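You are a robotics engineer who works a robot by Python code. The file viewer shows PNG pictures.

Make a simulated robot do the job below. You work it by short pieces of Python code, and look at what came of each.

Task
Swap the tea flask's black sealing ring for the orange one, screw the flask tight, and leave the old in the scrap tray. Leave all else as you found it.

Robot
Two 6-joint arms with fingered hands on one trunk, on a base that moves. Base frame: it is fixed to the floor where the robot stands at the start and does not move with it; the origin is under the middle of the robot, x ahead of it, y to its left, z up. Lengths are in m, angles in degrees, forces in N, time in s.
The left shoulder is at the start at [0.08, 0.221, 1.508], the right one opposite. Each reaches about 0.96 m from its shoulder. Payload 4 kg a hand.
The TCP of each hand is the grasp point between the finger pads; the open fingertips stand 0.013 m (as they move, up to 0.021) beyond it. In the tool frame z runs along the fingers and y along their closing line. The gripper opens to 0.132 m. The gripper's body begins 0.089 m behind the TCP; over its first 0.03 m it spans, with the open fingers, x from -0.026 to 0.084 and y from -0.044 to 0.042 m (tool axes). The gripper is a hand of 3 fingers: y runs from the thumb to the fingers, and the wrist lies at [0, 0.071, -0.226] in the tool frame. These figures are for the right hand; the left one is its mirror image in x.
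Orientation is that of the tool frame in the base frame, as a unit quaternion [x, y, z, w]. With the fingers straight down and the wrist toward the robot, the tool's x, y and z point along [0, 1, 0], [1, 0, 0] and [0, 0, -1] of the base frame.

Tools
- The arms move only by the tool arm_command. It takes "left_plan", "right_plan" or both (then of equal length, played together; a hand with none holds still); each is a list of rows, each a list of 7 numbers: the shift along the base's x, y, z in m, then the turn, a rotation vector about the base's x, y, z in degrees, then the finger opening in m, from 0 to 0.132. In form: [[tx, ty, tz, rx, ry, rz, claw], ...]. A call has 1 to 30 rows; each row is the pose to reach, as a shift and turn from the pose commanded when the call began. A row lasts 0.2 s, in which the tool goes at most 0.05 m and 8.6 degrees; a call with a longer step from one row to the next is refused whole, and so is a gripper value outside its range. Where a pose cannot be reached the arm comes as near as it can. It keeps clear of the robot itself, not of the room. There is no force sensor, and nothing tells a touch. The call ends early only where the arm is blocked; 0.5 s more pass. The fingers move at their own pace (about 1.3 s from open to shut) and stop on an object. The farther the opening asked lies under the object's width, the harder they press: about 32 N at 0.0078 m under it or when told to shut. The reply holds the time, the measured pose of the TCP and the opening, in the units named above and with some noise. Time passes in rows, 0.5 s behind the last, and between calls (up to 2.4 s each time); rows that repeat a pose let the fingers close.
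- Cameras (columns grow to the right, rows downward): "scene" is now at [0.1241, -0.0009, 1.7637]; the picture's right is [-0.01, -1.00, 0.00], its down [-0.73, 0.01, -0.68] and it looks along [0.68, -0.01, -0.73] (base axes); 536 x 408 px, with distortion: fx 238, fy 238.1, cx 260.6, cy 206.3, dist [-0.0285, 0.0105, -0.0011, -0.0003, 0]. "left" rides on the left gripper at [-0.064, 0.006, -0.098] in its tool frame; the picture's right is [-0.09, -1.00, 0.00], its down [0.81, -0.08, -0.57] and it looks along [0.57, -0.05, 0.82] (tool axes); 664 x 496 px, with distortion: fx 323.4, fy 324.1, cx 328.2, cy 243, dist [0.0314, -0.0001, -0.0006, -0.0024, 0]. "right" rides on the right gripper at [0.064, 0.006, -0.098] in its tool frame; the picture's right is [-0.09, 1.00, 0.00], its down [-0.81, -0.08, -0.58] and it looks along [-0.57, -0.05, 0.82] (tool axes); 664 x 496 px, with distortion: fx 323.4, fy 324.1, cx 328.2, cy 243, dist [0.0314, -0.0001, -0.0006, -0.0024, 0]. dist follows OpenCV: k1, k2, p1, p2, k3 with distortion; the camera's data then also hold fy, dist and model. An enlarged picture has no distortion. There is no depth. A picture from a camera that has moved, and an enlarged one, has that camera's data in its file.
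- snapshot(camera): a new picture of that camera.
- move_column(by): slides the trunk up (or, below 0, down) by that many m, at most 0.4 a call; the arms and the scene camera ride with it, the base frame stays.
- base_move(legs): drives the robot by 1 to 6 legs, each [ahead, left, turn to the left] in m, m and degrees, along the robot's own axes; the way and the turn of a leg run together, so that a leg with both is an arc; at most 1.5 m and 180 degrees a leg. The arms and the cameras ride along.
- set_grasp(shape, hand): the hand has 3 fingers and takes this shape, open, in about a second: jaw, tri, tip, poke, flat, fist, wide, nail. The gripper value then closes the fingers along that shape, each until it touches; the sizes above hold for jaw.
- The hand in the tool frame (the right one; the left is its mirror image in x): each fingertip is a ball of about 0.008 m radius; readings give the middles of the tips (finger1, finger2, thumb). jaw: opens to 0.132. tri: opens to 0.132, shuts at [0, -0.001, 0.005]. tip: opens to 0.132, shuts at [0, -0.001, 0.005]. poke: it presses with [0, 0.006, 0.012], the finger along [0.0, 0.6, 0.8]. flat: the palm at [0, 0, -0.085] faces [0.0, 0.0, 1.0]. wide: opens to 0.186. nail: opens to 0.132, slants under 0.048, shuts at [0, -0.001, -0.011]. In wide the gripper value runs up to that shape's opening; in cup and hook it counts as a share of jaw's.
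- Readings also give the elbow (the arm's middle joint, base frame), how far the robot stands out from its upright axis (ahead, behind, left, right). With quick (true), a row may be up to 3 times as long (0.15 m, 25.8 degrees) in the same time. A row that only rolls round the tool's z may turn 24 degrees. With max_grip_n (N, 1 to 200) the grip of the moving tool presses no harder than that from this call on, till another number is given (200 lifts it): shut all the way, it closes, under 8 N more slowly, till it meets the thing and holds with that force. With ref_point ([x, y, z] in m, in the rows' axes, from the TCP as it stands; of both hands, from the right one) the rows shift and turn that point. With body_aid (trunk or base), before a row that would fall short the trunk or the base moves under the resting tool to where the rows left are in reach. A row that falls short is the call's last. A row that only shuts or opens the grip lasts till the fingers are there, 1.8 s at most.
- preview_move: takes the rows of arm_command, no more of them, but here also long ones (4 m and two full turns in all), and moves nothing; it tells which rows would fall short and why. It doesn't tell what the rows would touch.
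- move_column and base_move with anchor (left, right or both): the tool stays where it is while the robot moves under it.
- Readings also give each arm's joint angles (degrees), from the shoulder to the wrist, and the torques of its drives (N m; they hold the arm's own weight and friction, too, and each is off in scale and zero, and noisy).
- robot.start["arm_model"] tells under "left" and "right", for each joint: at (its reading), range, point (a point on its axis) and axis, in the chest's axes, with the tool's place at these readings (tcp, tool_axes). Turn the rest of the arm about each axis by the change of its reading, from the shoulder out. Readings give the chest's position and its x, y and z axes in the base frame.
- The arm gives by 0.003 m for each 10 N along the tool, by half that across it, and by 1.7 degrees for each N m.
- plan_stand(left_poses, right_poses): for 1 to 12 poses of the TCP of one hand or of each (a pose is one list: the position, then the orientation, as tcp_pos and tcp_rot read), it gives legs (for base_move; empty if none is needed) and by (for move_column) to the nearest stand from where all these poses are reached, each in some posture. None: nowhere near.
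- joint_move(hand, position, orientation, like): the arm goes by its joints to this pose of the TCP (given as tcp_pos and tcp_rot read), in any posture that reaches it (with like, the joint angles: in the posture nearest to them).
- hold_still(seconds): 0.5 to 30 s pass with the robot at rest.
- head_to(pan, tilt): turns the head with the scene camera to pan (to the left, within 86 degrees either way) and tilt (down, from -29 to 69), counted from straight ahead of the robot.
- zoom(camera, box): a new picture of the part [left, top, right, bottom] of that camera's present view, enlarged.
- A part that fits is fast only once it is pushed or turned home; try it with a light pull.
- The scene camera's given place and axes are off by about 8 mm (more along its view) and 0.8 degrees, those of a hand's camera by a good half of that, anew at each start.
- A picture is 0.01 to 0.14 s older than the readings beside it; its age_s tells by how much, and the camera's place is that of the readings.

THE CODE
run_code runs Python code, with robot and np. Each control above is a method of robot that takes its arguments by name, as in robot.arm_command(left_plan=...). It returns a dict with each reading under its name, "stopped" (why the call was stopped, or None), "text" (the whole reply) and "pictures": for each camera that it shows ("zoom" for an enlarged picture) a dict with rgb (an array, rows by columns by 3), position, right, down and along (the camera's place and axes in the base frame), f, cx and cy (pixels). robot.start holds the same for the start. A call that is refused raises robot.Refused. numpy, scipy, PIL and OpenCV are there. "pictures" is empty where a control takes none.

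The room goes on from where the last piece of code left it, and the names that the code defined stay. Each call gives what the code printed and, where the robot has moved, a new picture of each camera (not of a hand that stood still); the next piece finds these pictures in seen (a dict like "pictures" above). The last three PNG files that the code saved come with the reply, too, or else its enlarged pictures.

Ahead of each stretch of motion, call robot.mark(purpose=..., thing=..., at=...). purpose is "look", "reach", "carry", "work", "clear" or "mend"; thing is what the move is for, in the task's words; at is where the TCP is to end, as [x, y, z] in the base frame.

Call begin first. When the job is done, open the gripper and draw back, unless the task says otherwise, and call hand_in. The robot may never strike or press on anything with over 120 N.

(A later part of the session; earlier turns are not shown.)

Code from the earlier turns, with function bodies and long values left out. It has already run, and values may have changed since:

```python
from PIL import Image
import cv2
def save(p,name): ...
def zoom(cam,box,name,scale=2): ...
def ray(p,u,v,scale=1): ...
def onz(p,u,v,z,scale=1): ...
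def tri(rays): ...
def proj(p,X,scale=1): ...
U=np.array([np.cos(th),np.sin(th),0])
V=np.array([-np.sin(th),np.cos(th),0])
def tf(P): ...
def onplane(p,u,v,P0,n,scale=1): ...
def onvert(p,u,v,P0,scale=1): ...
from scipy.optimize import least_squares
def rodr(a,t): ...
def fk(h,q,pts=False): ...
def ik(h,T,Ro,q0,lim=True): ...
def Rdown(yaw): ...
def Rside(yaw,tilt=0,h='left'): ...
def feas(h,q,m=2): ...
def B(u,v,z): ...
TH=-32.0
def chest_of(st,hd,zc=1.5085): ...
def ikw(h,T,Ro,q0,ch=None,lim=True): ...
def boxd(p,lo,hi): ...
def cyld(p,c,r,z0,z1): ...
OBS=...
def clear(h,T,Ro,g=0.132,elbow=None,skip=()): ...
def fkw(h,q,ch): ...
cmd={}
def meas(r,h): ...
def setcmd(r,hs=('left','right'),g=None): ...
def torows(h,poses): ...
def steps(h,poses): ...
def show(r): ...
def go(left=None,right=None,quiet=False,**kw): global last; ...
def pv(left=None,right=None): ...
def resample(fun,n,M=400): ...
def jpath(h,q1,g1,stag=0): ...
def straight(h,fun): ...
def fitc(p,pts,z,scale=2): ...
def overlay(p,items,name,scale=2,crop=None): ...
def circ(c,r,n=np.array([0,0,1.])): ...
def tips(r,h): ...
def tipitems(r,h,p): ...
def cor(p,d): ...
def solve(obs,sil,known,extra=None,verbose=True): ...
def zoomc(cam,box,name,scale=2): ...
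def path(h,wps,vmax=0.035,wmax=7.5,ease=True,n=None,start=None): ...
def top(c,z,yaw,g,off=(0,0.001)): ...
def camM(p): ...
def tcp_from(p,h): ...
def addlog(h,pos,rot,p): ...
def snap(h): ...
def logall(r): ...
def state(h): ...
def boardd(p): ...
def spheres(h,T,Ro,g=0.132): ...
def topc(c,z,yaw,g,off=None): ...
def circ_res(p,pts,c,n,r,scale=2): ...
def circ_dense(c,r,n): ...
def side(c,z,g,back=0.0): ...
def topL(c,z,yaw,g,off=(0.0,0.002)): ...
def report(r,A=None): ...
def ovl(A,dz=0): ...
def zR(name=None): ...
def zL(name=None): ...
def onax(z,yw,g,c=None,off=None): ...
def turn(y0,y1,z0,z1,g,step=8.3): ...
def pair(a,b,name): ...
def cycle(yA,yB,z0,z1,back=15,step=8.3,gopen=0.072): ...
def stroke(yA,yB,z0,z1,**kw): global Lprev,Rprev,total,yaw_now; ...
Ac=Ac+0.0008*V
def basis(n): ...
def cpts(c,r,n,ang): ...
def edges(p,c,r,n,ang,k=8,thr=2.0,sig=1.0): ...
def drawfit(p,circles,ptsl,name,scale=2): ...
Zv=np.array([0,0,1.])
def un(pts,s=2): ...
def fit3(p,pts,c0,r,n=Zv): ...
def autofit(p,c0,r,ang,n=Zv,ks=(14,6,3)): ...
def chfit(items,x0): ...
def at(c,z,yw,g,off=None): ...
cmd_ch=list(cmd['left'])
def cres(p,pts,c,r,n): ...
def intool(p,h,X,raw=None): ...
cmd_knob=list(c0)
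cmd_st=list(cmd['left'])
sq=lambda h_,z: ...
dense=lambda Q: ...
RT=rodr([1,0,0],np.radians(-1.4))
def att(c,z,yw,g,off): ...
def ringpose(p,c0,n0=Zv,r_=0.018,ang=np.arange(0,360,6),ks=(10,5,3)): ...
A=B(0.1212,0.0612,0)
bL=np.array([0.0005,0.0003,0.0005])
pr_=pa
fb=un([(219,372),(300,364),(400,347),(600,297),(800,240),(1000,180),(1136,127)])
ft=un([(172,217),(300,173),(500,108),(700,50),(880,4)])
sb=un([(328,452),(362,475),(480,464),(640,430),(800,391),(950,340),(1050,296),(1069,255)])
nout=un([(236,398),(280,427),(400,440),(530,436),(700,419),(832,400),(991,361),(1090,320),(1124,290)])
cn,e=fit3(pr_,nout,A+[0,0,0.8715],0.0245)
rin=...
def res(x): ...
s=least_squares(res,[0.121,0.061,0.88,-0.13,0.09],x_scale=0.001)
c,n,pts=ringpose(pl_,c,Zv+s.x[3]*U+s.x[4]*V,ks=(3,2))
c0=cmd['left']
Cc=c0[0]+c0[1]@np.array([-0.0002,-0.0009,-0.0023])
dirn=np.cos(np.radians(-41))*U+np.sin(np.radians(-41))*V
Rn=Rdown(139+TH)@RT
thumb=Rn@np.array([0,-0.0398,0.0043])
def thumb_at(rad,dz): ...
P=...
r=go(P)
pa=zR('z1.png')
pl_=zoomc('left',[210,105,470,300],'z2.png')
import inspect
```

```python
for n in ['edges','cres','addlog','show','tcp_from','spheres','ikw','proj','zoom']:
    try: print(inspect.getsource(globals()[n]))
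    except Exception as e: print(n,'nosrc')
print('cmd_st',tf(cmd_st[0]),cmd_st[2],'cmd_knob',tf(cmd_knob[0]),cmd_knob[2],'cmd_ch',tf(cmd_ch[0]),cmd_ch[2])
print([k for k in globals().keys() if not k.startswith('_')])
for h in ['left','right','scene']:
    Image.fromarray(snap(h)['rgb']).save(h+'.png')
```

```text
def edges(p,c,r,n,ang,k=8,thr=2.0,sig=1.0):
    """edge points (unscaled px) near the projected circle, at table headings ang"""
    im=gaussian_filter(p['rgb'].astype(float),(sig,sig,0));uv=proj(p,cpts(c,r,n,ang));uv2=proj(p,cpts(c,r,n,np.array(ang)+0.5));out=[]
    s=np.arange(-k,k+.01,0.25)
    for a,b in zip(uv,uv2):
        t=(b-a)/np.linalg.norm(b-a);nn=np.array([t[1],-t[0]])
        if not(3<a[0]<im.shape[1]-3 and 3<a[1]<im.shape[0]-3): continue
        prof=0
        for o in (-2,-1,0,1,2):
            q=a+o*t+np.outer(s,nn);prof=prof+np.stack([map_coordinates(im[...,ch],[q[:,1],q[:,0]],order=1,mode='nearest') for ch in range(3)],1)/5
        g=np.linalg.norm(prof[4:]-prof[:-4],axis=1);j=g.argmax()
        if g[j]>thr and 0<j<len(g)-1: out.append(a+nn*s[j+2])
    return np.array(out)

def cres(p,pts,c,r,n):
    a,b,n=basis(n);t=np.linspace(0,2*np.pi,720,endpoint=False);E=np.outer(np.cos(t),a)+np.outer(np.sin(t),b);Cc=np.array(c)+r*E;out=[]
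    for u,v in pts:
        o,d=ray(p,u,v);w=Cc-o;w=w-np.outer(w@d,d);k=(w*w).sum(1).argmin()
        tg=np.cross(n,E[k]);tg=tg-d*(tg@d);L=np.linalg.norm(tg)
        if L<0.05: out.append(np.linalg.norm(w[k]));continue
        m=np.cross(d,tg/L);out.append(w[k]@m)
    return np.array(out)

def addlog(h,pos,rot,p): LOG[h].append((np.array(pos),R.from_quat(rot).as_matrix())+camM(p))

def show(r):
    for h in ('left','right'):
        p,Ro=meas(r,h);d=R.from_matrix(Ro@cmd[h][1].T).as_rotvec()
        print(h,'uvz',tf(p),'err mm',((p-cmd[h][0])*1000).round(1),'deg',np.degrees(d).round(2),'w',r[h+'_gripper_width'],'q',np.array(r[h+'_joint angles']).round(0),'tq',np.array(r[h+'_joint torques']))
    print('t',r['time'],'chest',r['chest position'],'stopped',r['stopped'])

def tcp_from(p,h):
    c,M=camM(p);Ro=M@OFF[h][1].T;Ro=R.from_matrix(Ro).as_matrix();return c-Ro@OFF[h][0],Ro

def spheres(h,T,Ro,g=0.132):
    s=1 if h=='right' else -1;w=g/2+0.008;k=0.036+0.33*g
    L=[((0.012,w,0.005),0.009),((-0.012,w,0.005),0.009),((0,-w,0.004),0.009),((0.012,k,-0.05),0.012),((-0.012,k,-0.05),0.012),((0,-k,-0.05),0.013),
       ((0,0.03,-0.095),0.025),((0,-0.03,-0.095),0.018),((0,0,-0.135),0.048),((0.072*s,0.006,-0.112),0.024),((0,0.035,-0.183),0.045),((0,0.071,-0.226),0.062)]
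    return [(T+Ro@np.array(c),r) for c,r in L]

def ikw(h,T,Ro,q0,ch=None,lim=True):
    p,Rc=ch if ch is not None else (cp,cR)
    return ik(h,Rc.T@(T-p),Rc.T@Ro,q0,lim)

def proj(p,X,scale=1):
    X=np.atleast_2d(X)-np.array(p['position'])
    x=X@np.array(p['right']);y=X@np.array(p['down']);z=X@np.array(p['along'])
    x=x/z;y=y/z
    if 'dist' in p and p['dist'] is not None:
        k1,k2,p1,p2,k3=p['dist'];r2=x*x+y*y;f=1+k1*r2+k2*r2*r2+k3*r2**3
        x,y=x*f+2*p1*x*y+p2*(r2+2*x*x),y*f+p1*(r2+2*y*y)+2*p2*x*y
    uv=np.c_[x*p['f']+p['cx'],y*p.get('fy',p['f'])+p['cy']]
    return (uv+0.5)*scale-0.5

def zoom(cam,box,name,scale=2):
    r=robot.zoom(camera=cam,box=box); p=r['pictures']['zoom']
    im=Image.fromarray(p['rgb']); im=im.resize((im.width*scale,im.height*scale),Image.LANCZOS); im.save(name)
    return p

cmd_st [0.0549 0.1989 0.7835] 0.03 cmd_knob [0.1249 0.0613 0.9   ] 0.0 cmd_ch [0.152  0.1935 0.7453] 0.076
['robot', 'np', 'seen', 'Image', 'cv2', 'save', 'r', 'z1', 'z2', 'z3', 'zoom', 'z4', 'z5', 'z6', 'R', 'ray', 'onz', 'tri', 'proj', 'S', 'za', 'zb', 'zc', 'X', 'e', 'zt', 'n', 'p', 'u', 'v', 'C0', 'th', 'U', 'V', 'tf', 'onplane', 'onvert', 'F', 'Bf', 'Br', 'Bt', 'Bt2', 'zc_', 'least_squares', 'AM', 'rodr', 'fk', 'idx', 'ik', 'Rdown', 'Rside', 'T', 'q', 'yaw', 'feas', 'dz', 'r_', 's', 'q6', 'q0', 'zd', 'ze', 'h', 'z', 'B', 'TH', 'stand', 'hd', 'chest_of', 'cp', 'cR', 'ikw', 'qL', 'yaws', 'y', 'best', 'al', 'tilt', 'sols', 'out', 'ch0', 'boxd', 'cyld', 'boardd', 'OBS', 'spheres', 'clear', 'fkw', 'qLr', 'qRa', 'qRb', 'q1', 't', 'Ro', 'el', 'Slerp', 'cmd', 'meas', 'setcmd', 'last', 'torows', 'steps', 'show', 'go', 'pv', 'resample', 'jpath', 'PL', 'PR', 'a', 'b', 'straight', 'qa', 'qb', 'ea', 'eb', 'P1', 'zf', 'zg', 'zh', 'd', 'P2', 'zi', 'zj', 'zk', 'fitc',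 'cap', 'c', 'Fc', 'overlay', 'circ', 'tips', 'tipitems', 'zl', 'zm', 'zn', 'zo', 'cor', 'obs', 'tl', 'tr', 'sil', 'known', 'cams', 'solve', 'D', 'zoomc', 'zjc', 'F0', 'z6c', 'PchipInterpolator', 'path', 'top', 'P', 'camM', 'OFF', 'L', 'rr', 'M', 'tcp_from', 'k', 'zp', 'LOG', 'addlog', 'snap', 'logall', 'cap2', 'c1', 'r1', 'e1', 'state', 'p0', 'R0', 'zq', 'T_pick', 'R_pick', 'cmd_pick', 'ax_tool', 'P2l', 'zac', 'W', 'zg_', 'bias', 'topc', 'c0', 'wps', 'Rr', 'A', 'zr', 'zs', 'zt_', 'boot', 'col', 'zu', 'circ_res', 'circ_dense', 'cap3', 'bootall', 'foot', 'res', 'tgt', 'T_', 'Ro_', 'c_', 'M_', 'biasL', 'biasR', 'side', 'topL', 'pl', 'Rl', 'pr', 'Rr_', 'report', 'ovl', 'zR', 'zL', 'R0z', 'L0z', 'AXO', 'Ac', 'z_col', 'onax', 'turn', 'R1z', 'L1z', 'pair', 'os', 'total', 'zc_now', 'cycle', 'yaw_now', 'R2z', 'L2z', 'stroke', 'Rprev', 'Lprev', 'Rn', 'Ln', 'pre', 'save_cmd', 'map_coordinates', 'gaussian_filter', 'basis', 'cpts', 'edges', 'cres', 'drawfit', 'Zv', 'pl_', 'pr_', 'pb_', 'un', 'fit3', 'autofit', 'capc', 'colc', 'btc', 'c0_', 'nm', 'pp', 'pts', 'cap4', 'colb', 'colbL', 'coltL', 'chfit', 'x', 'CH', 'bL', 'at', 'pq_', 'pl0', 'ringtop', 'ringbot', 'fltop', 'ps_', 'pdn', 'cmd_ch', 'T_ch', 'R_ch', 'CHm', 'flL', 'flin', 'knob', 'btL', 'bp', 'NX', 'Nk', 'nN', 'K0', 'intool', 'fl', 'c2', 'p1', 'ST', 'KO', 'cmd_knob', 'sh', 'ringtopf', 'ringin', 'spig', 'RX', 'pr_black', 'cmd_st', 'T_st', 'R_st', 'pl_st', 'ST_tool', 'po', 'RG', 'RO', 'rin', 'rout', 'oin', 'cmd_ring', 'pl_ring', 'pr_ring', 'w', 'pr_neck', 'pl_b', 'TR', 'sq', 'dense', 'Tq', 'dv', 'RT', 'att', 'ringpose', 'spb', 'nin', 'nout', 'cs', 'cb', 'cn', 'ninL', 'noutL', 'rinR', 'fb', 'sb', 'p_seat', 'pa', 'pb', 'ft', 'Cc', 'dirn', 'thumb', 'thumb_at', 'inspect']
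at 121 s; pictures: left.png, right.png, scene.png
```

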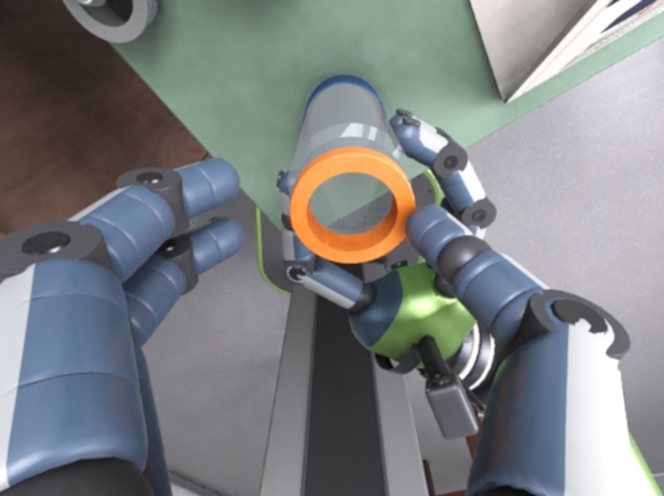

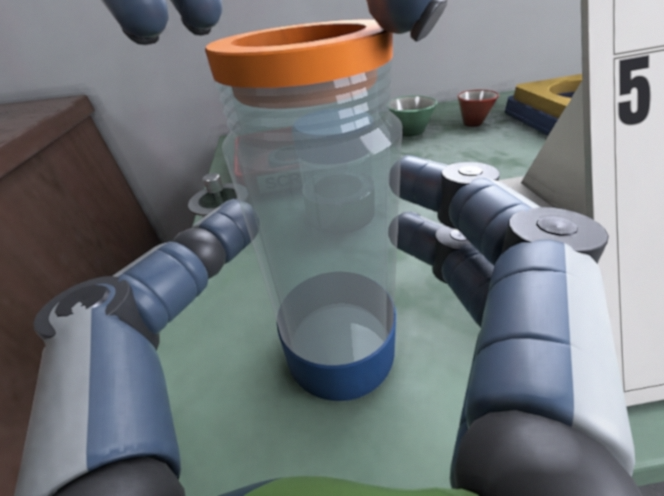

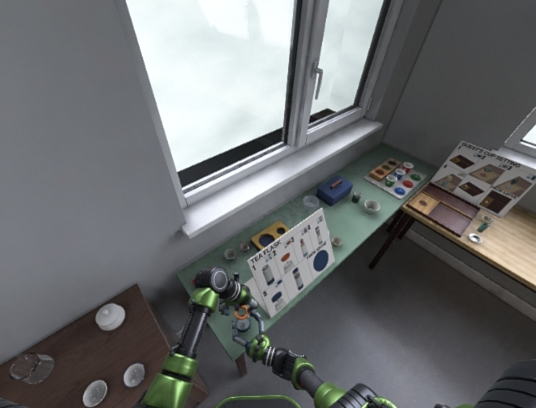

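```python
STn=B(0.0545,0.2002,0.762)
KO3=np.array([0,0.003,0])
p0,R0,g0=cmd['left']
wps=[(p0+np.array([0,0,0.012]),R0,0.06),
     (B(0.095,0.105,0.905),Rdown(153+TH),0.05),
     (B(0.060,0.185,0.85),Rdown(176+TH),0.034),
     at(STn,0.800,180,0.03,KO3)]
P=path('left',wps)
print(len(P))
for p,Ro,g in P: print(tf(p).round(3),clear('left',p,Ro,g,skip=('body',)))
print(robot.preview_move(left_plan=torows('left',P))['text'])
```

```text
9
[0.113 0.071 0.902] (np.float64(0.048), 'board', 9)
[0.107 0.082 0.904] (np.float64(0.057), 'board', 9)
[0.097 0.101 0.905] (np.float64(0.074), 'board', 9)
[0.086 0.123 0.901] (np.float64(0.077), 'board', 5)
[0.073 0.151 0.884] (np.float64(0.071), 'cham', 2)
[0.063 0.175 0.863] (np.float64(0.05), 'cham', 2)
[0.059 0.188 0.843] (np.float64(0.037), 'cham', 2)
[0.057 0.196 0.822] (np.float64(0.026), 'str', 1)
[0.057 0.2   0.8  ] (np.float64(0.004), 'str', 1)
every row is in reach
left fingertips at the last pose, as now bent (base frame): [[0.7, 0.106, 0.794], [0.688, 0.085, 0.794], [0.76, 0.054, 0.795]]
at 121 s; pictures: scene
```

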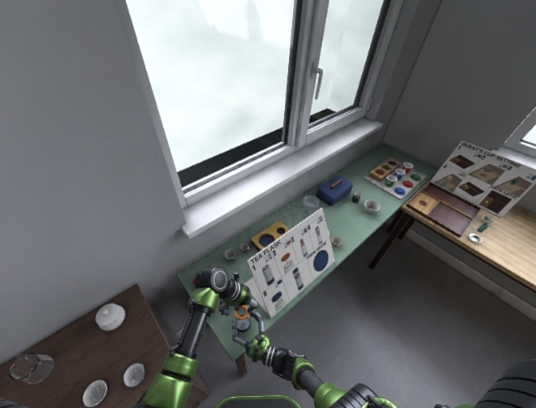

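```python
robot.mark(purpose='reach',thing='strainer of the tea flask',at=[float(x) for x in at(STn,0.782,180,0.03,KO3)[0]])
r=go(P);logall(r);report(r)
pl=zoomc('left',[200,130,460,325],'z1.png',2)
c,e,pts=autofit(pl,STn,0.0233,np.arange(0,360,8))
print(tf(c),e,intool(pl,'left',c))
overlay(pl,[(circ(c,0.0233),(255,0,0)),(np.array([c[0],c[1],c[2]+0.0185]),(255,255,0))],'z1.png')
pr=zoomc('right',[200,0,420,165],'z2.png',2)
```

```text
left uvz [0.0591 0.2018 0.8013] err mm [2.7 0.9 1.8] deg [ 0.04  0.16 -0.1 ] w 0.0296 q [  4.   1.   0.  77.  38. -58. 112.] tq [-0.67  8.04 -0.98  8.59  0.36  0.37  0.07]
right uvz [0.1198 0.0574 0.8179] err mm [ 0.6 -0.7 -3.4] deg [ 0.08  0.03 -0.14] w 0.0512 q [-28.   1.   0.  35. 130. -62. -61.] tq [-0.52  6.59 -1.55  5.44  0.13 -1.15 -0.17]
t 123.7 chest [0.3137, -0.2589, 1.5079] stopped None
left state [0.0584 0.2023 0.8024] [2.3 1.6 2.9] [0.06 0.15 0.24] tips [[-0.0115, 0.0226, 0.0051], [0.0116, 0.0226, 0.0061], [0.0003, -0.0241, 0.0035]]
right state [0.1193 0.0585 0.8186] [ 0.8  0.6 -2.7] [ 0.09 -0.02 -0.17] tips [[0.0124, 0.0346, 0.005], [-0.0122, 0.0344, 0.004], [-0.0001, -0.0334, 0.0031]]
[0.054  0.2009 0.7639] 0.15190500877653051 [0.0013 0.0043 0.0386]
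at 124 s; pictures: scene, left, z1.png, z2.png
```

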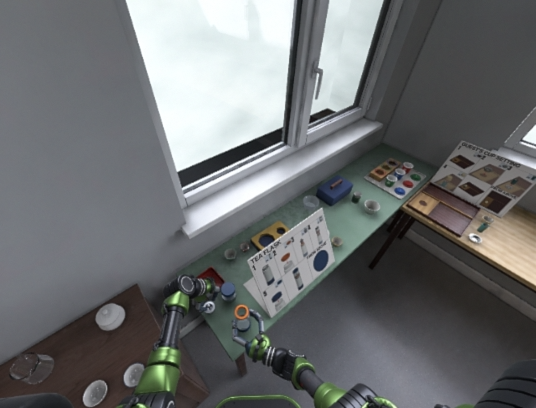

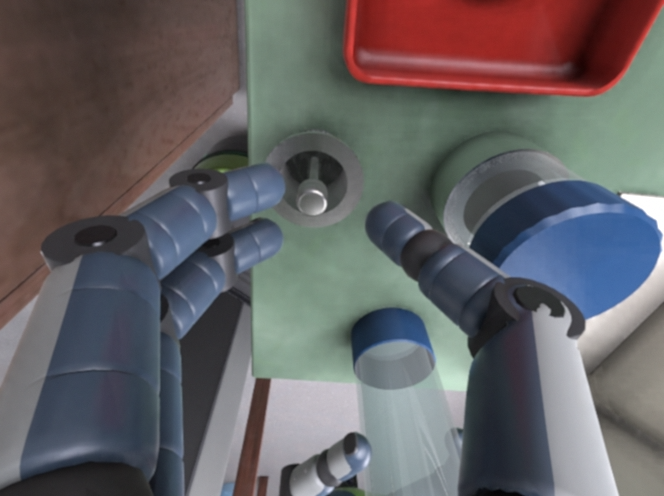

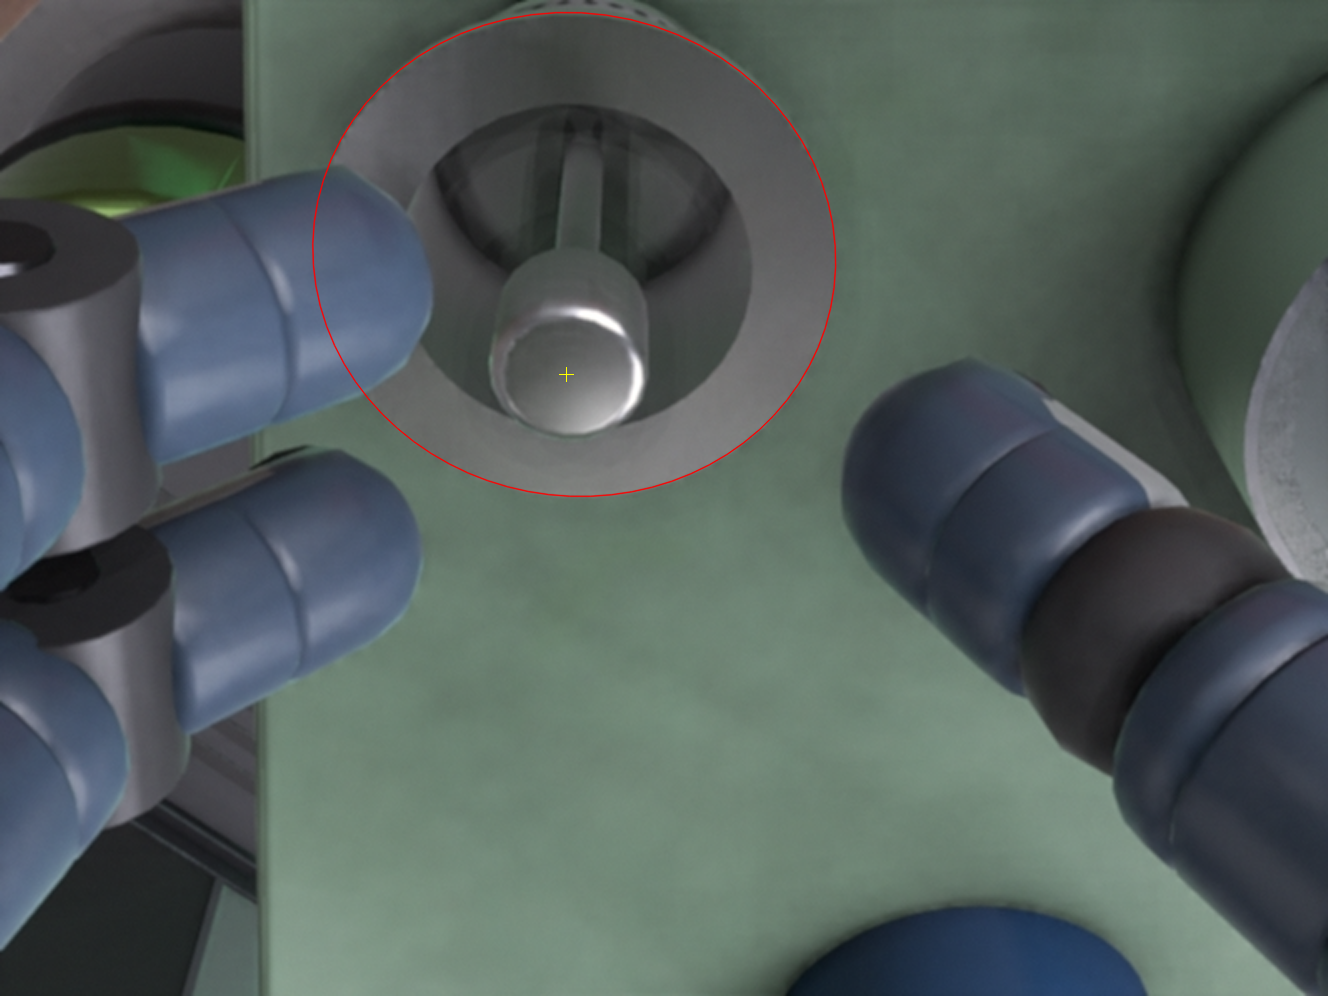

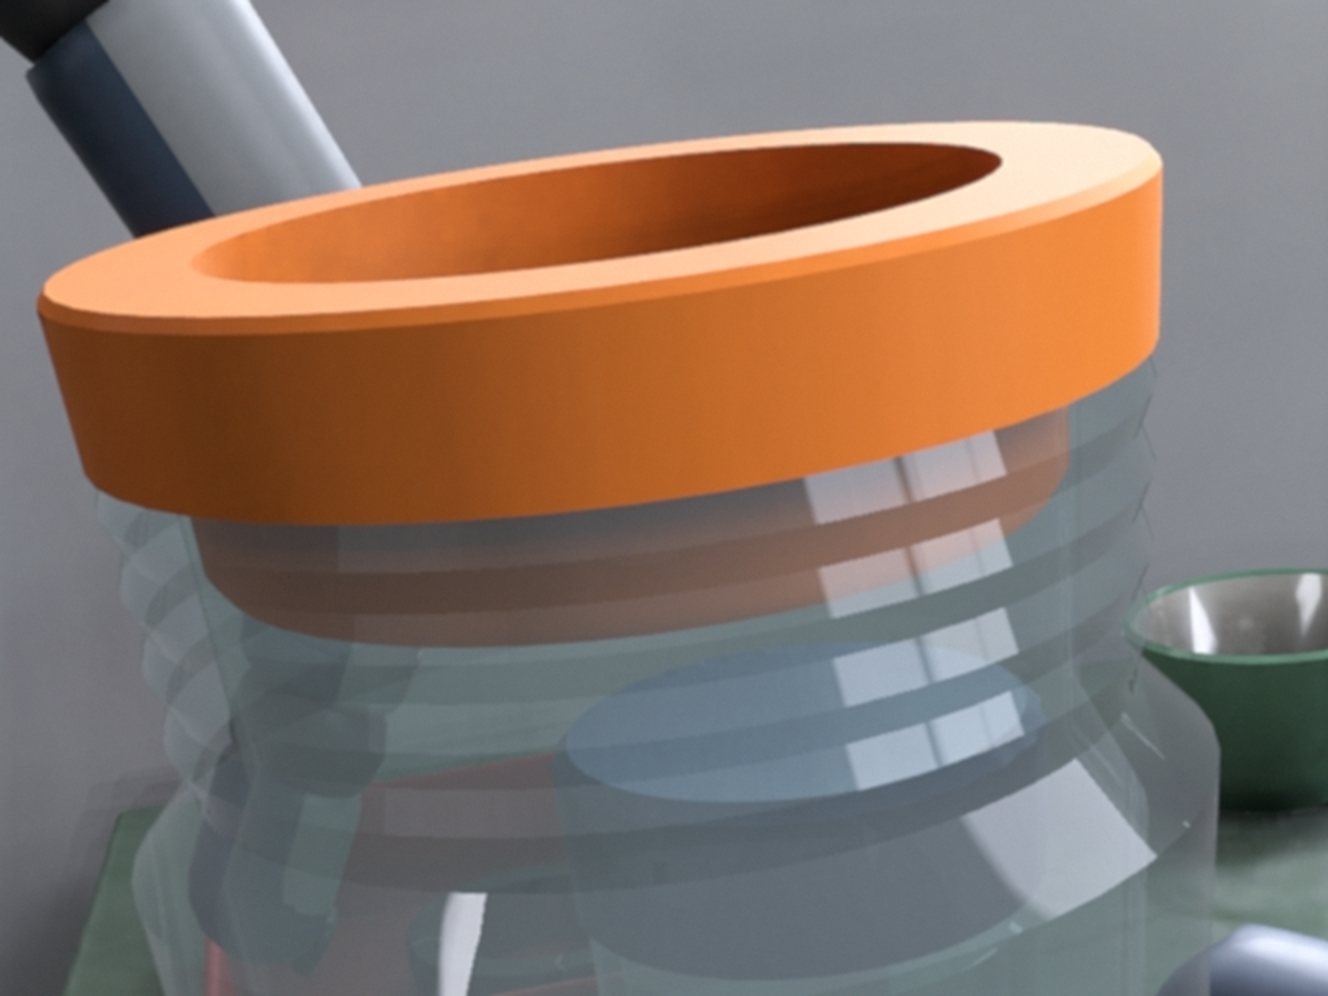

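```python
T,Ro=state('left');print(tf(T),((T-cmd['left'][0])*1000).round(1))
pl=zoomc('left',[200,110,460,305],'z1.png',2)
c,e,pts=autofit(pl,STn,0.0233,np.arange(0,360,8))
it=intool(pl,'left',c);print(tf(c),e,it)
p0,R0,_=cmd['left']
d=R0@np.array([it[0]-0.0003,it[1]-0.003,it[2]-0.0185-0.001])
print('shift',d.round(4))
pk=p0+d
P=[(p0+d*np.array([0.8,0.8,0.55]),R0,0.03),(pk,R0,0.03),(pk,R0,0.0)]
robot.mark(purpose='reach',thing='strainer of the tea flask',at=[float(x) for x in pk])
r=go(P,max_grip_n=6);report(r)
pl=zoomc('left',[200,150,460,345],'z1.png',2)
c,e,pts=autofit(pl,STn,0.0233,np.r_[30:150:6])
print(tf(c),e,intool(pl,'left',c))
overlay(pl,[(circ(c,0.0233),(255,0,0)),(np.array([c[0],c[1],c[2]+0.0185]),(255,255,0))],'z1.png')
```

```text
[0.0584 0.2023 0.8024] [2.3 1.6 2.9]
[0.0539 0.201  0.7641] 0.14532515968667098 [0.0012 0.0043 0.0384]
shift [-0.0016 -0.0001 -0.0189]
left uvz [0.0556 0.1998 0.7802] err mm [ 0.3  1.  -0.4] deg [ 0.04  0.16 -0.1 ] w 0.0005 q [  4.   2.   0.  73.  39. -55. 109.] tq [-1.04  9.29 -1.6   8.31  0.46  0.23  0.05]
right uvz [0.1199 0.0575 0.8179] err mm [ 0.7 -0.6 -3.4] deg [ 0.08  0.03 -0.14] w 0.0512 q [-28.   1.   0.  35. 130. -62. -61.] tq [-0.62  5.98 -1.47  5.79  0.21 -1.08 -0.18]
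t 126.1 chest [0.3138, -0.2589, 1.5079] stopped None
left state [0.0567 0.1996 0.7815] [1.1 0.3 0.8] [-0.04  0.07  0.05] tips [[-0.0114, 0.0076, 0.0046], [0.0118, 0.0094, 0.0059], [0.0001, -0.0077, 0.0044]]
right state [0.1193 0.0585 0.8186] [ 0.8  0.6 -2.7] [ 0.09 -0.02 -0.17] tips [[0.0124, 0.0346, 0.005], [-0.0122, 0.0344, 0.004], [-0.0001, -0.0334, 0.0031]]
[0.0533 0.1996 0.7613] 0.15448821969249155 [0.     0.0034 0.0202]
at 126 s; pictures: scene, left, z1.png
```

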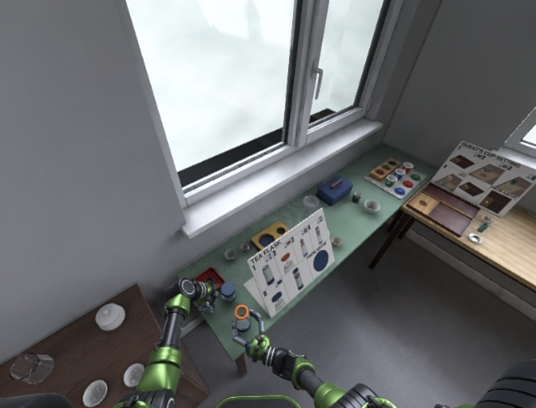

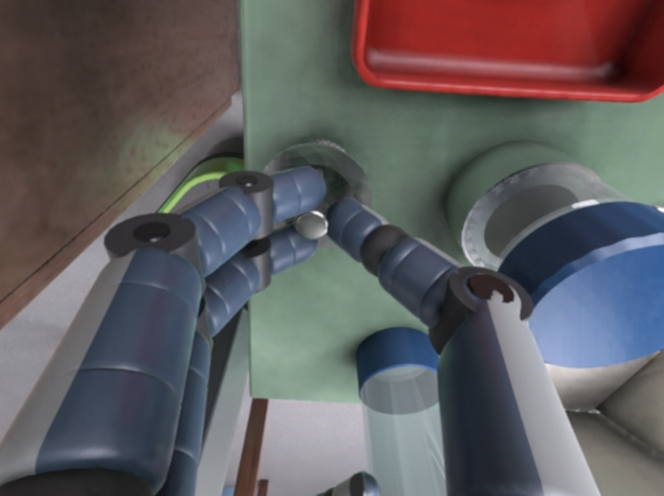

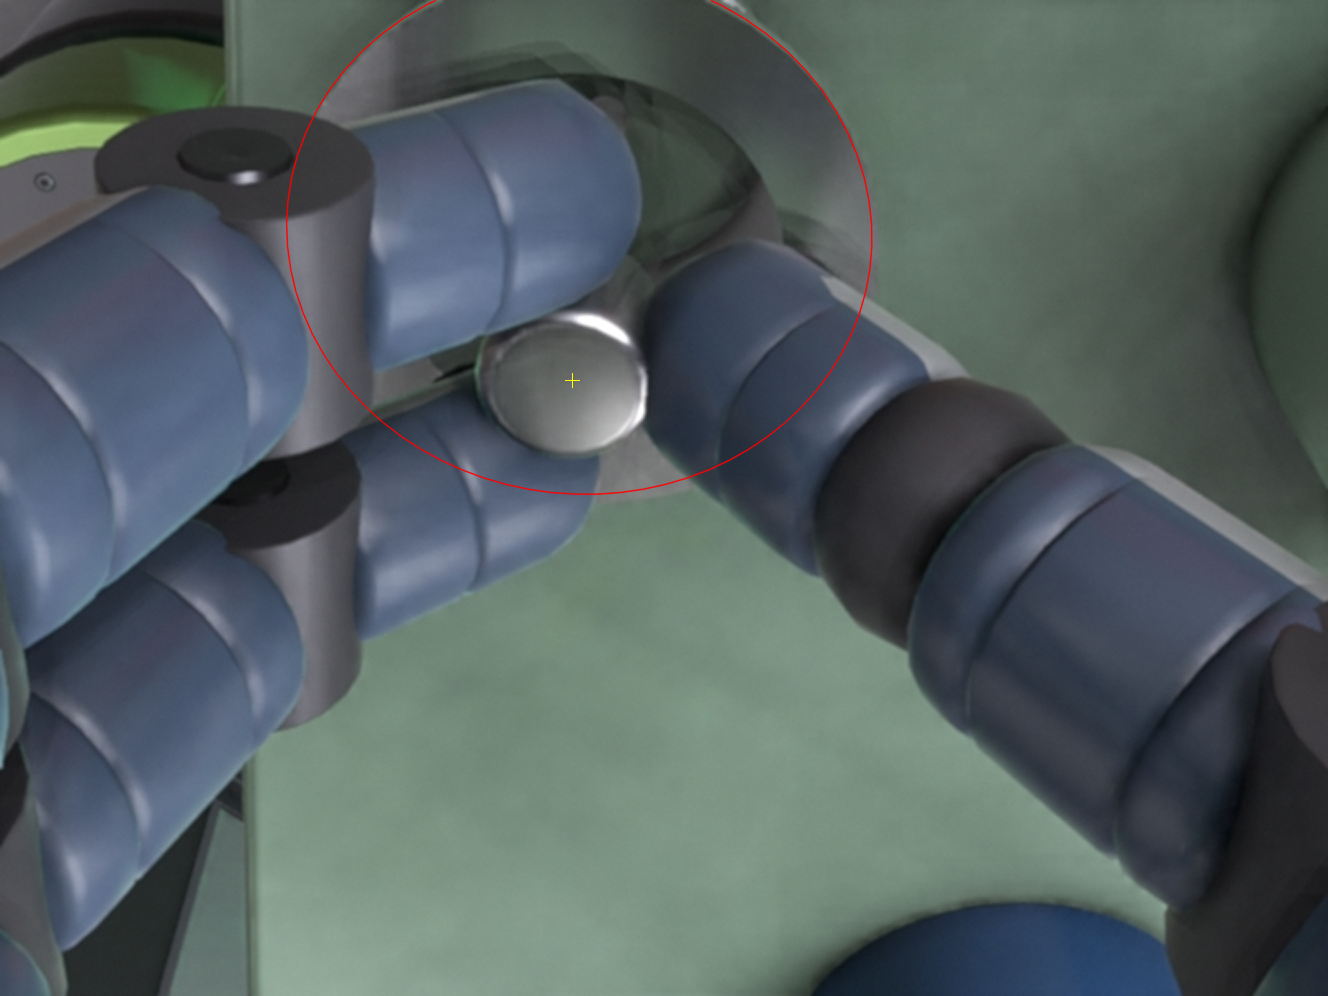

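```python
RGc=B(0.1204,0.0619,0.8785)
p0,R0,_=cmd['left']
wps=[(p0+np.array([0,0,0.035]),R0,0.0),
     (B(0.068,0.17,0.90),R0,0.0),
     (B(0.100,0.10,0.948),R0,0.0),
     at(RGc,0.940,180,0.0,KO3)]
P=path('left',wps,vmax=0.03)
print(len(P))
for p,Ro,g in P: print(tf(p).round(3),clear('left',p,Ro,g,skip=('str',)))
pvw=robot.preview_move(left_plan=torows('left',P))['text'];print(pvw)
if 'every row is in reach' in pvw:
    robot.mark(purpose='carry',thing='strainer into the orange sealing ring',at=[float(x) for x in at(RGc,0.900,180,0.0,KO3)[0]])
    r=go(P);logall(r);report(r)
    pl=zoomc('left',[200,90,460,285],'z1.png',2)
    pr=zoomc('right',[190,0,420,172],'z2.png',2)
```

```text
11
[0.056 0.199 0.799] (np.float64(0.035), 'cham', 5)
[0.056 0.199 0.819] (np.float64(0.047), 'cham', 2)
[0.057 0.195 0.842] (np.float64(0.052), 'cham', 2)
[0.061 0.187 0.869] (np.float64(0.065), 'cham', 2)
[0.066 0.174 0.894] (np.float64(0.082), 'body', 0)
[0.073 0.158 0.915] (np.float64(0.073), 'body', 0)
[0.082 0.136 0.934] (np.float64(0.066), 'body', 0)
[0.093 0.113 0.946] (np.float64(0.064), 'body', 0)
[0.103 0.094 0.948] (np.float64(0.062), 'body', 0)
[0.113 0.077 0.945] (np.float64(0.059), 'body', 0)
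[0.123 0.061 0.94 ] (np.float64(0.054), 'body', 1)
every row is in reach
left fingertips at the last pose, as now bent (base frame): [[0.708, -0.063, 0.934], [0.694, -0.082, 0.934], [0.716, -0.082, 0.935]]
left uvz [0.124  0.0609 0.9392] err mm [ 0.5 -0.8 -0.3] deg [ 0.14  0.21 -0.1 ] w 0.0006 q [-20.  -8.   0. 110.  20. -67. 149.] tq [-0.09  6.72 -1.68  8.85  0.3   0.55  0.07]
right uvz [0.1199 0.0574 0.8179] err mm [ 0.7 -0.7 -3.4] deg [ 0.15  0.06 -0.06] w 0.0512 q [-28.   1.   0.  35. 130. -62. -61.] tq [-0.37  6.18 -1.37  5.59  0.16 -1.15 -0.2 ]
t 128.9 chest [0.3136, -0.2593, 1.5079] stopped None
left state [0.1228 0.0605 0.9396] [-0.8 -0.5  0.1] [0.16 0.06 0.06] tips [[-0.0114, 0.0076, 0.0046], [0.012, 0.0103, 0.0066], [0.0001, -0.0077, 0.0044]]
right state [0.1193 0.0585 0.8185] [ 0.8  0.5 -2.7] [ 0.1   0.01 -0.15] tips [[0.0124, 0.0346, 0.005], [-0.0122, 0.0344, 0.004], [-0.0001, -0.0334, 0.0031]]
at 129 s; pictures: scene, left, z1.png, z2.png
```

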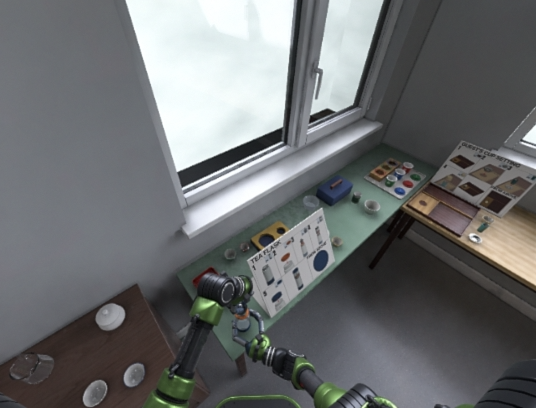

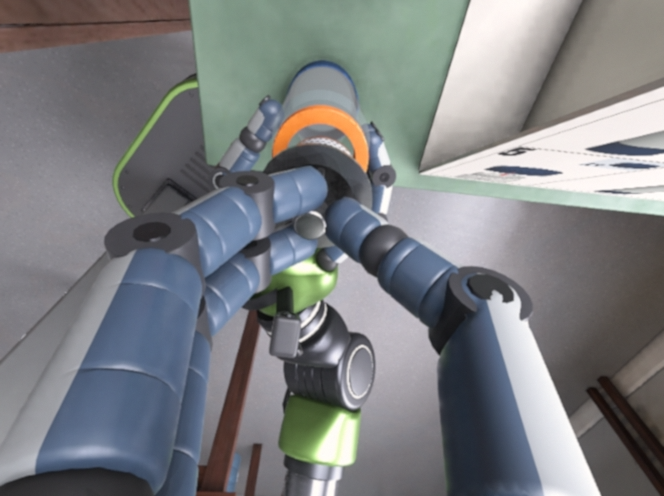

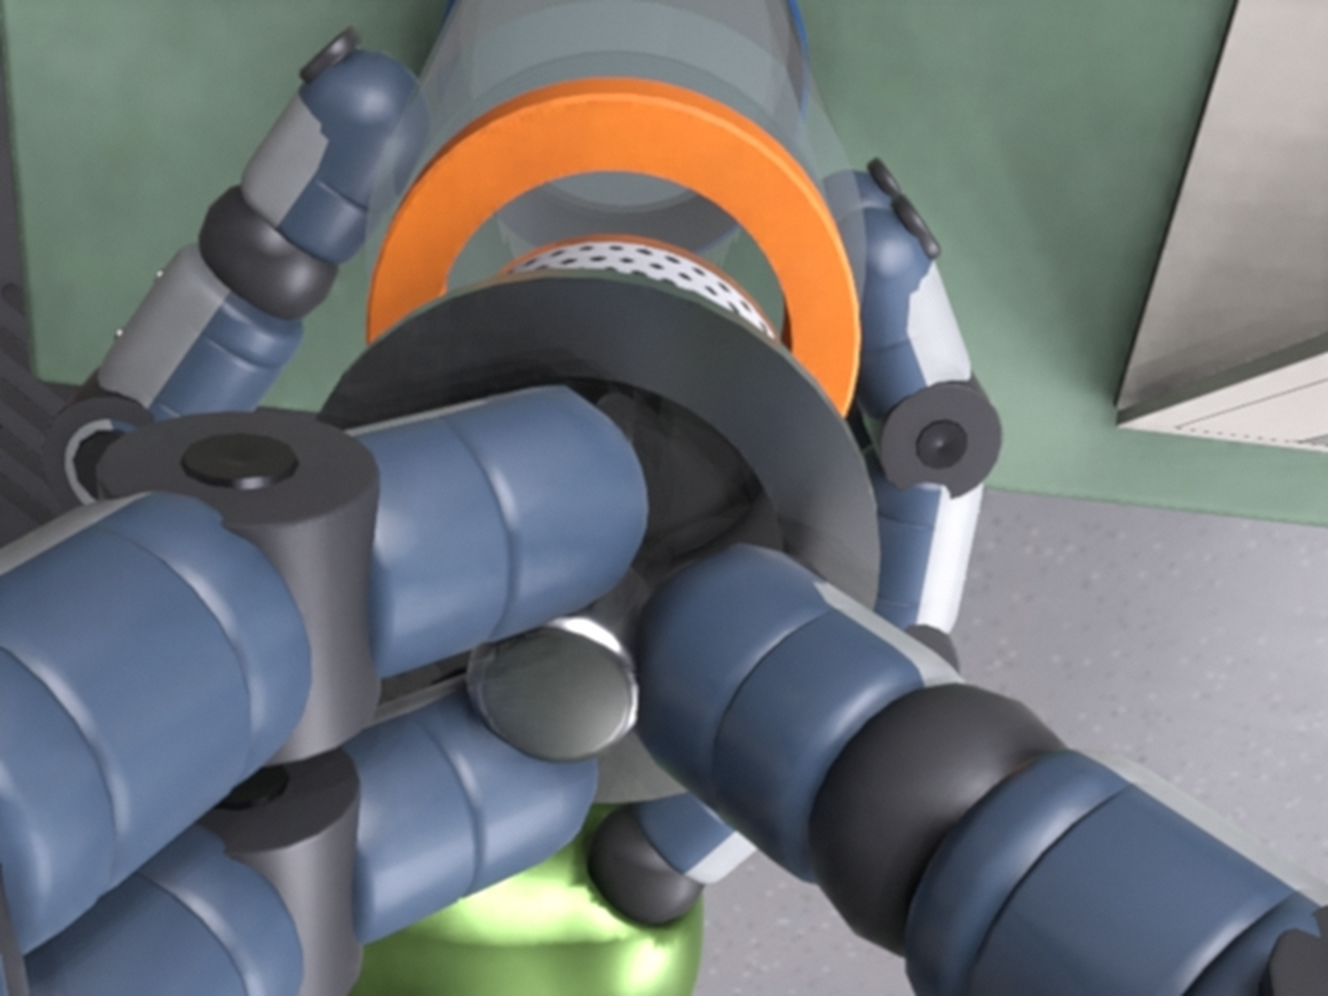

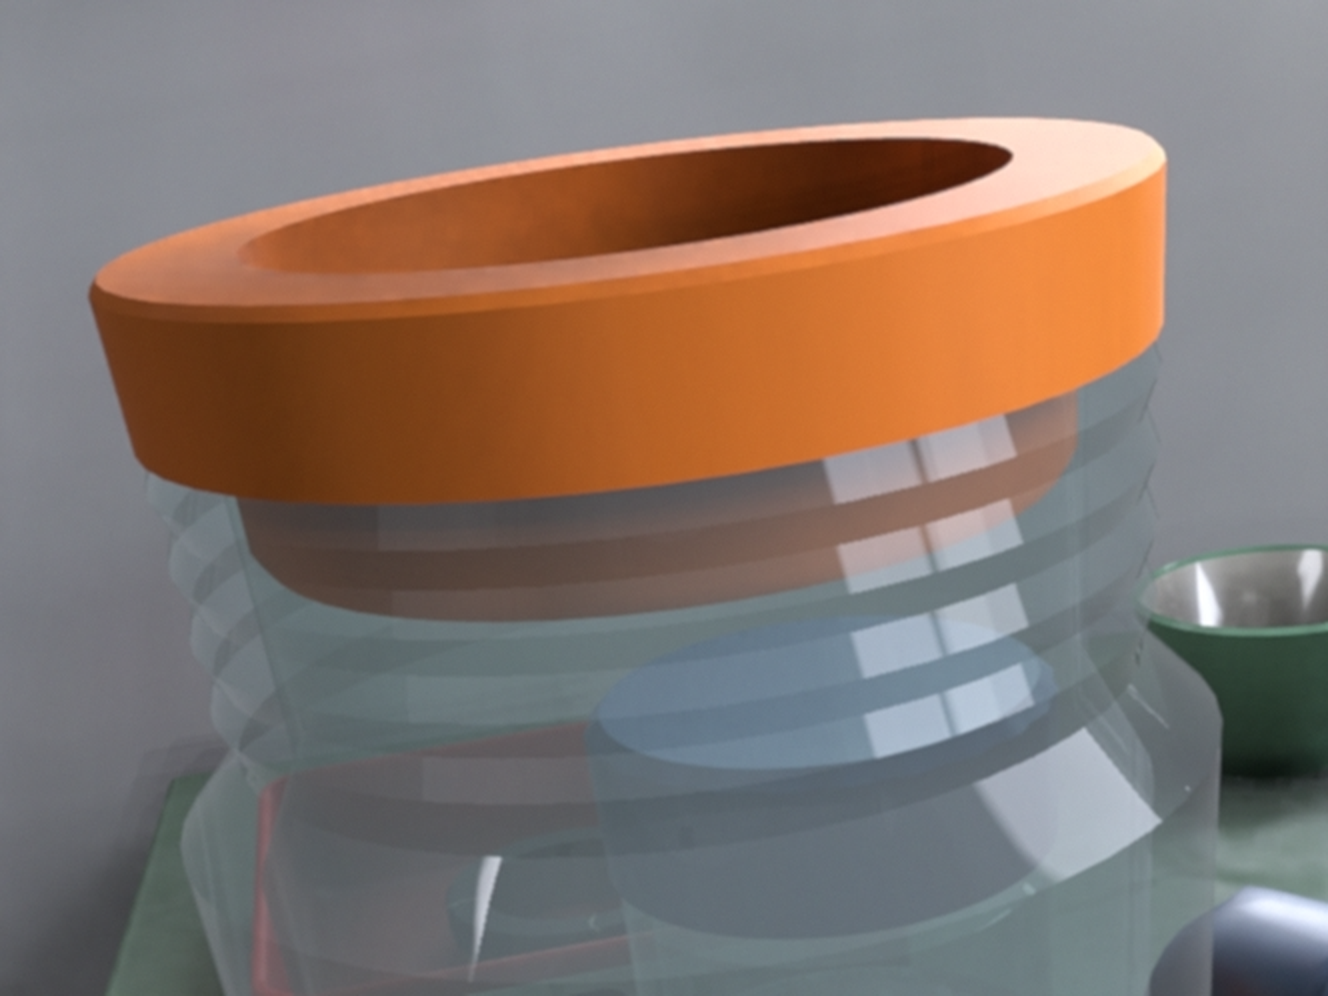

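```python
pl=zoomc('left',[250,95,400,207],'z1.png',2)
pl2=zoomc('left',[250,140,400,252],'z2.png',2)
ci,e,pts=autofit(pl,RGc,0.018,np.r_[20:160:5],ks=(10,5,3));print('ring in',tf(ci),e,len(pts))
T,Ro=state('left')
cf,e,ptsf=autofit(pl2,T+Ro@np.array([0,0.003,0.020]),0.0233,np.r_[-15:140:5,265:285:4],ks=(14,6,3));print('flange',tf(cf),e,intool(pl2,'left',cf))
def draw(p,items,ptss,name):
    overlay(p,items,name)
    im=np.array(Image.open(name))
    for q in ptss:
        for u,v in q: cv2.circle(im,(int(round((u+.5)*2-.5)),int(round((v+.5)*2-.5))),2,(0,255,0),-1)
    Image.fromarray(im).save(name)
draw(pl,[(circ(ci,0.018),(0,0,255)),(circ(cf,0.0233),(255,0,0)),(circ(cf-0.032*Zv,0.017),(0,255,255))],[pts],'z1.png')
draw(pl2,[(circ(cf,0.0233),(255,0,0)),(circ(cf+0.0185*Zv,0.0055),(255,255,0))],[ptsf],'z2.png')
```

```text
ring in [0.1212 0.062  0.8772] 0.015601395904570076 28
flange [0.1195 0.0616 0.9218] 0.10834992247213333 [-0.0011  0.0032  0.0178]
at 129 s; pictures: z1.png, z2.png
```

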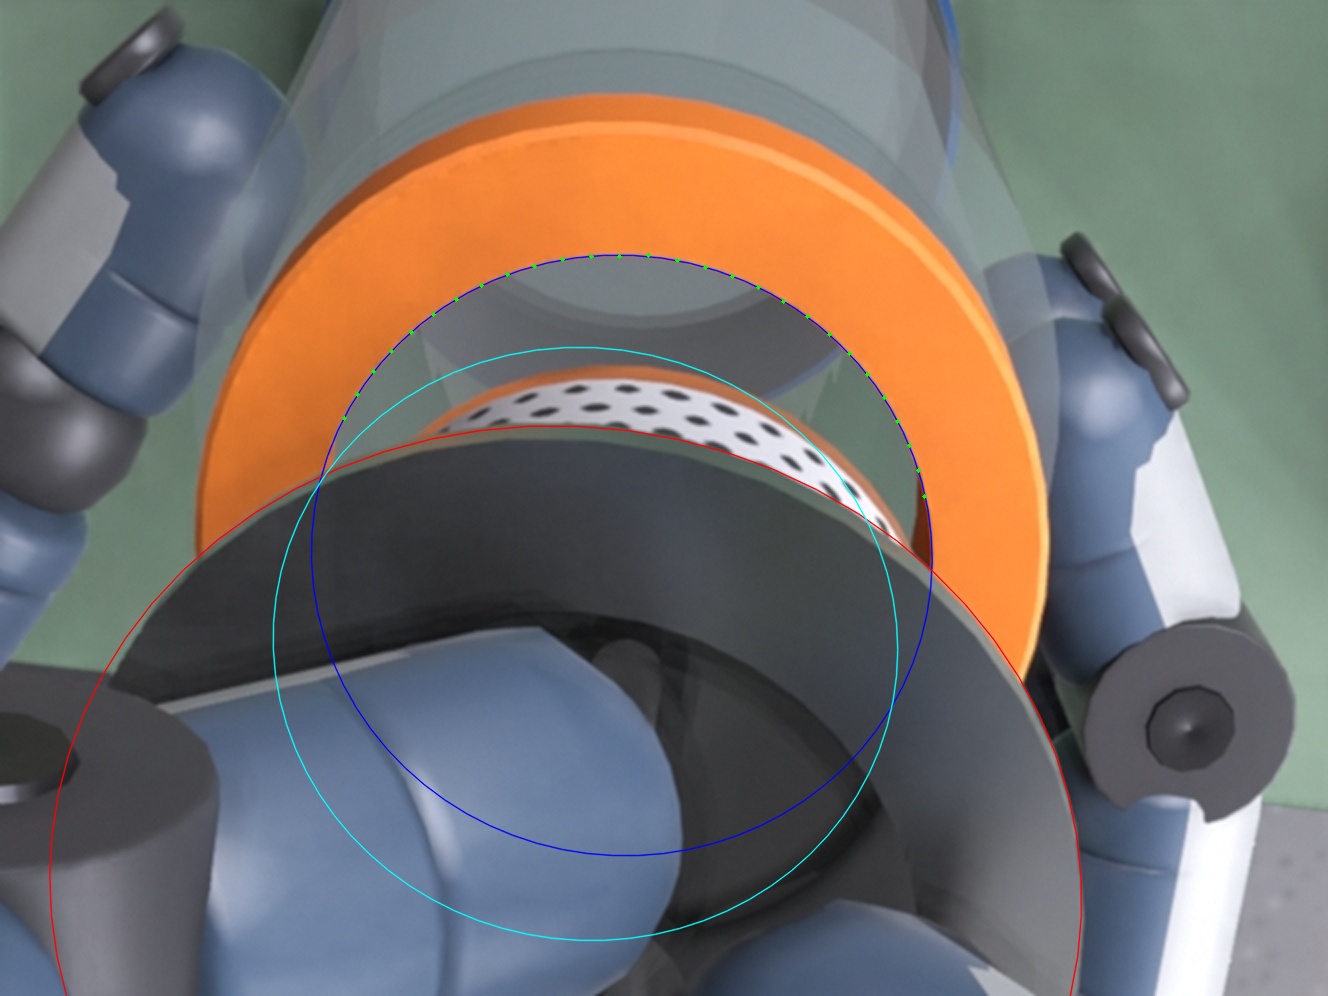

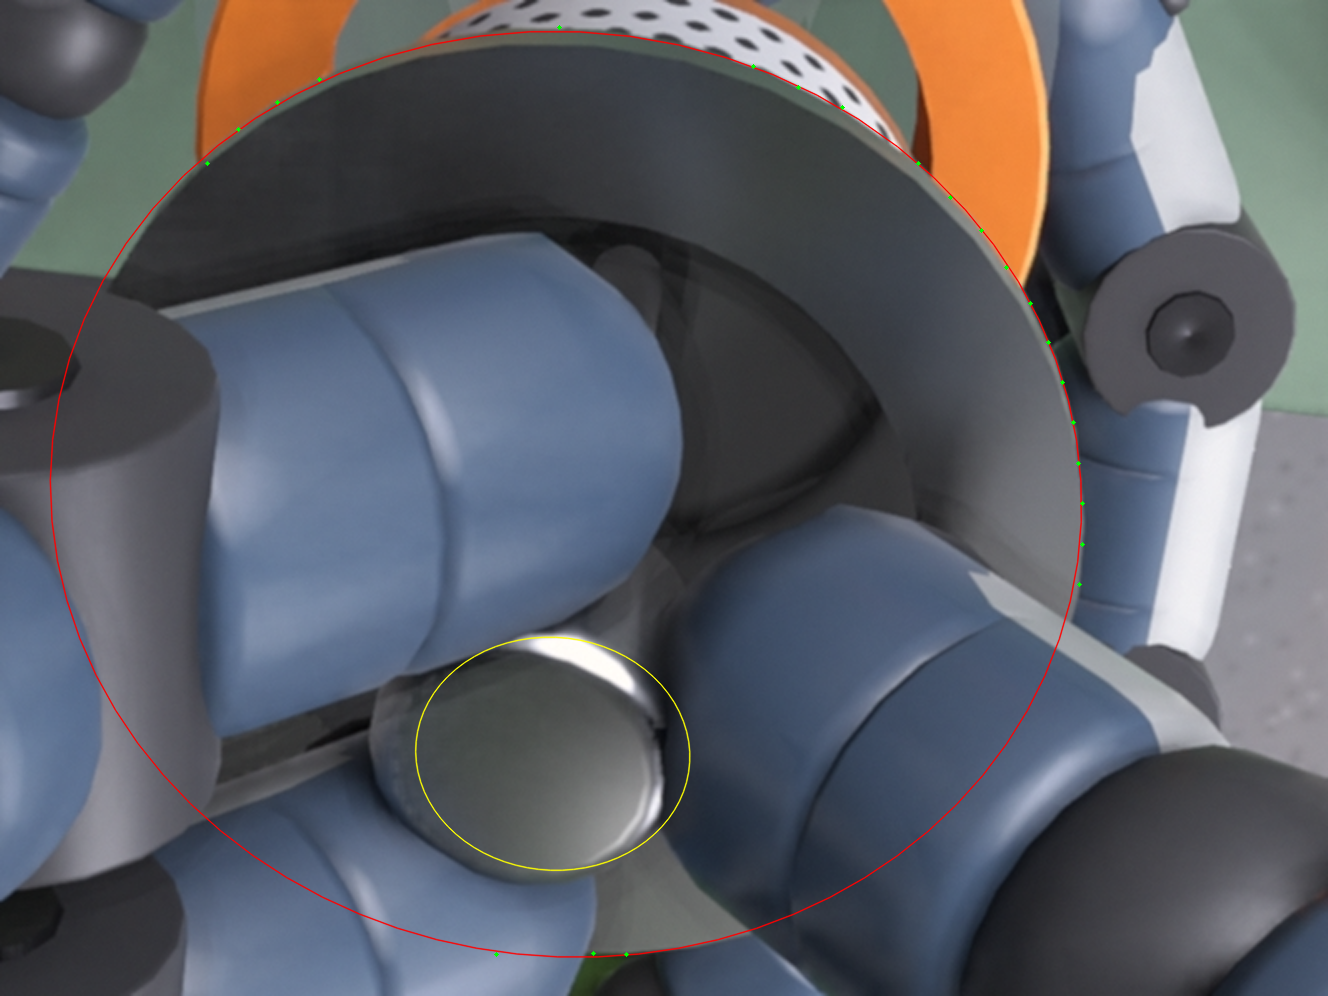

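```python
kn=un([(372,735),(378,700),(385,790),(420,838),(470,872),(530,885),(580,876),(630,850),(660,805),(667,755),(655,700),(620,660),(570,635),(520,636)])
ftop=un([(122,280),(160,215),(220,160),(300,108),(400,66),(480,49),(560,44),(660,53),(760,82),(850,128),(930,190),(990,252),(1035,318),(1064,390),(1079,465),(1082,540),(1074,610),(600,953),(680,948),(745,933)])
fin=un([(400,245),(480,222),(550,216),(620,222),(700,245),(770,283),(830,335),(878,398),(905,455),(914,510)])
bot=un([(415,437),(460,408),(510,385),(560,371),(620,366),(680,372),(740,392),(800,425),(850,468),(890,515),(908,545)])
def res(x):
    c=B(*x[:3]);n=Zv+x[3]*U+x[4]*V;n/=np.linalg.norm(n)
    return np.r_[cres(pl2,kn,c+0.018*n,x[5],n),cres(pl2,ftop,c,0.0233,n),cres(pl2,fin,c,x[6],n),cres(pl,bot,c-0.0315*n,x[7],n)]*1000
s=least_squares(res,[0.12,0.0616,0.921,0,0,0.006,0.015,0.0168],x_scale=0.001,loss='soft_l1',f_scale=0.2)
x=s.x;print(x.round(4),np.degrees(x[3:5]),np.sqrt((s.fun**2).mean()))
c=B(*x[:3]);n=Zv+x[3]*U+x[4]*V;n/=np.linalg.norm(n)
print('bottom',tf(c-0.032*n),'knob',tf(c+0.018*n),intool(pl2,'left',c+0.018*n),'ring',tf(ci))
draw(pl,[(circ(c-0.0315*n,x[7],n),(0,255,255)),(circ(c,0.0233,n),(255,0,0)),(circ(c,x[6],n),(255,0,0))],[bot],'z1.png')
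draw(pl2,[(circ(c,0.0233,n),(255,0,0)),(circ(c,x[6],n),(255,0,0)),(circ(c+0.018*n,x[5],n),(255,255,0))],[ftop,kn,fin],'z2.png')
```

```text
[ 0.1197  0.0609  0.9208 -0.0728 -0.0229  0.0062  0.0159  0.0163] [-4.1701 -1.3123] 0.14075509252147836
bottom [0.122  0.0616 0.8889] knob [0.1184 0.0605 0.9388] [0.     0.0044 0.0008] ring [0.1212 0.062  0.8772]
at 129 s; pictures: z1.png, z2.png
```

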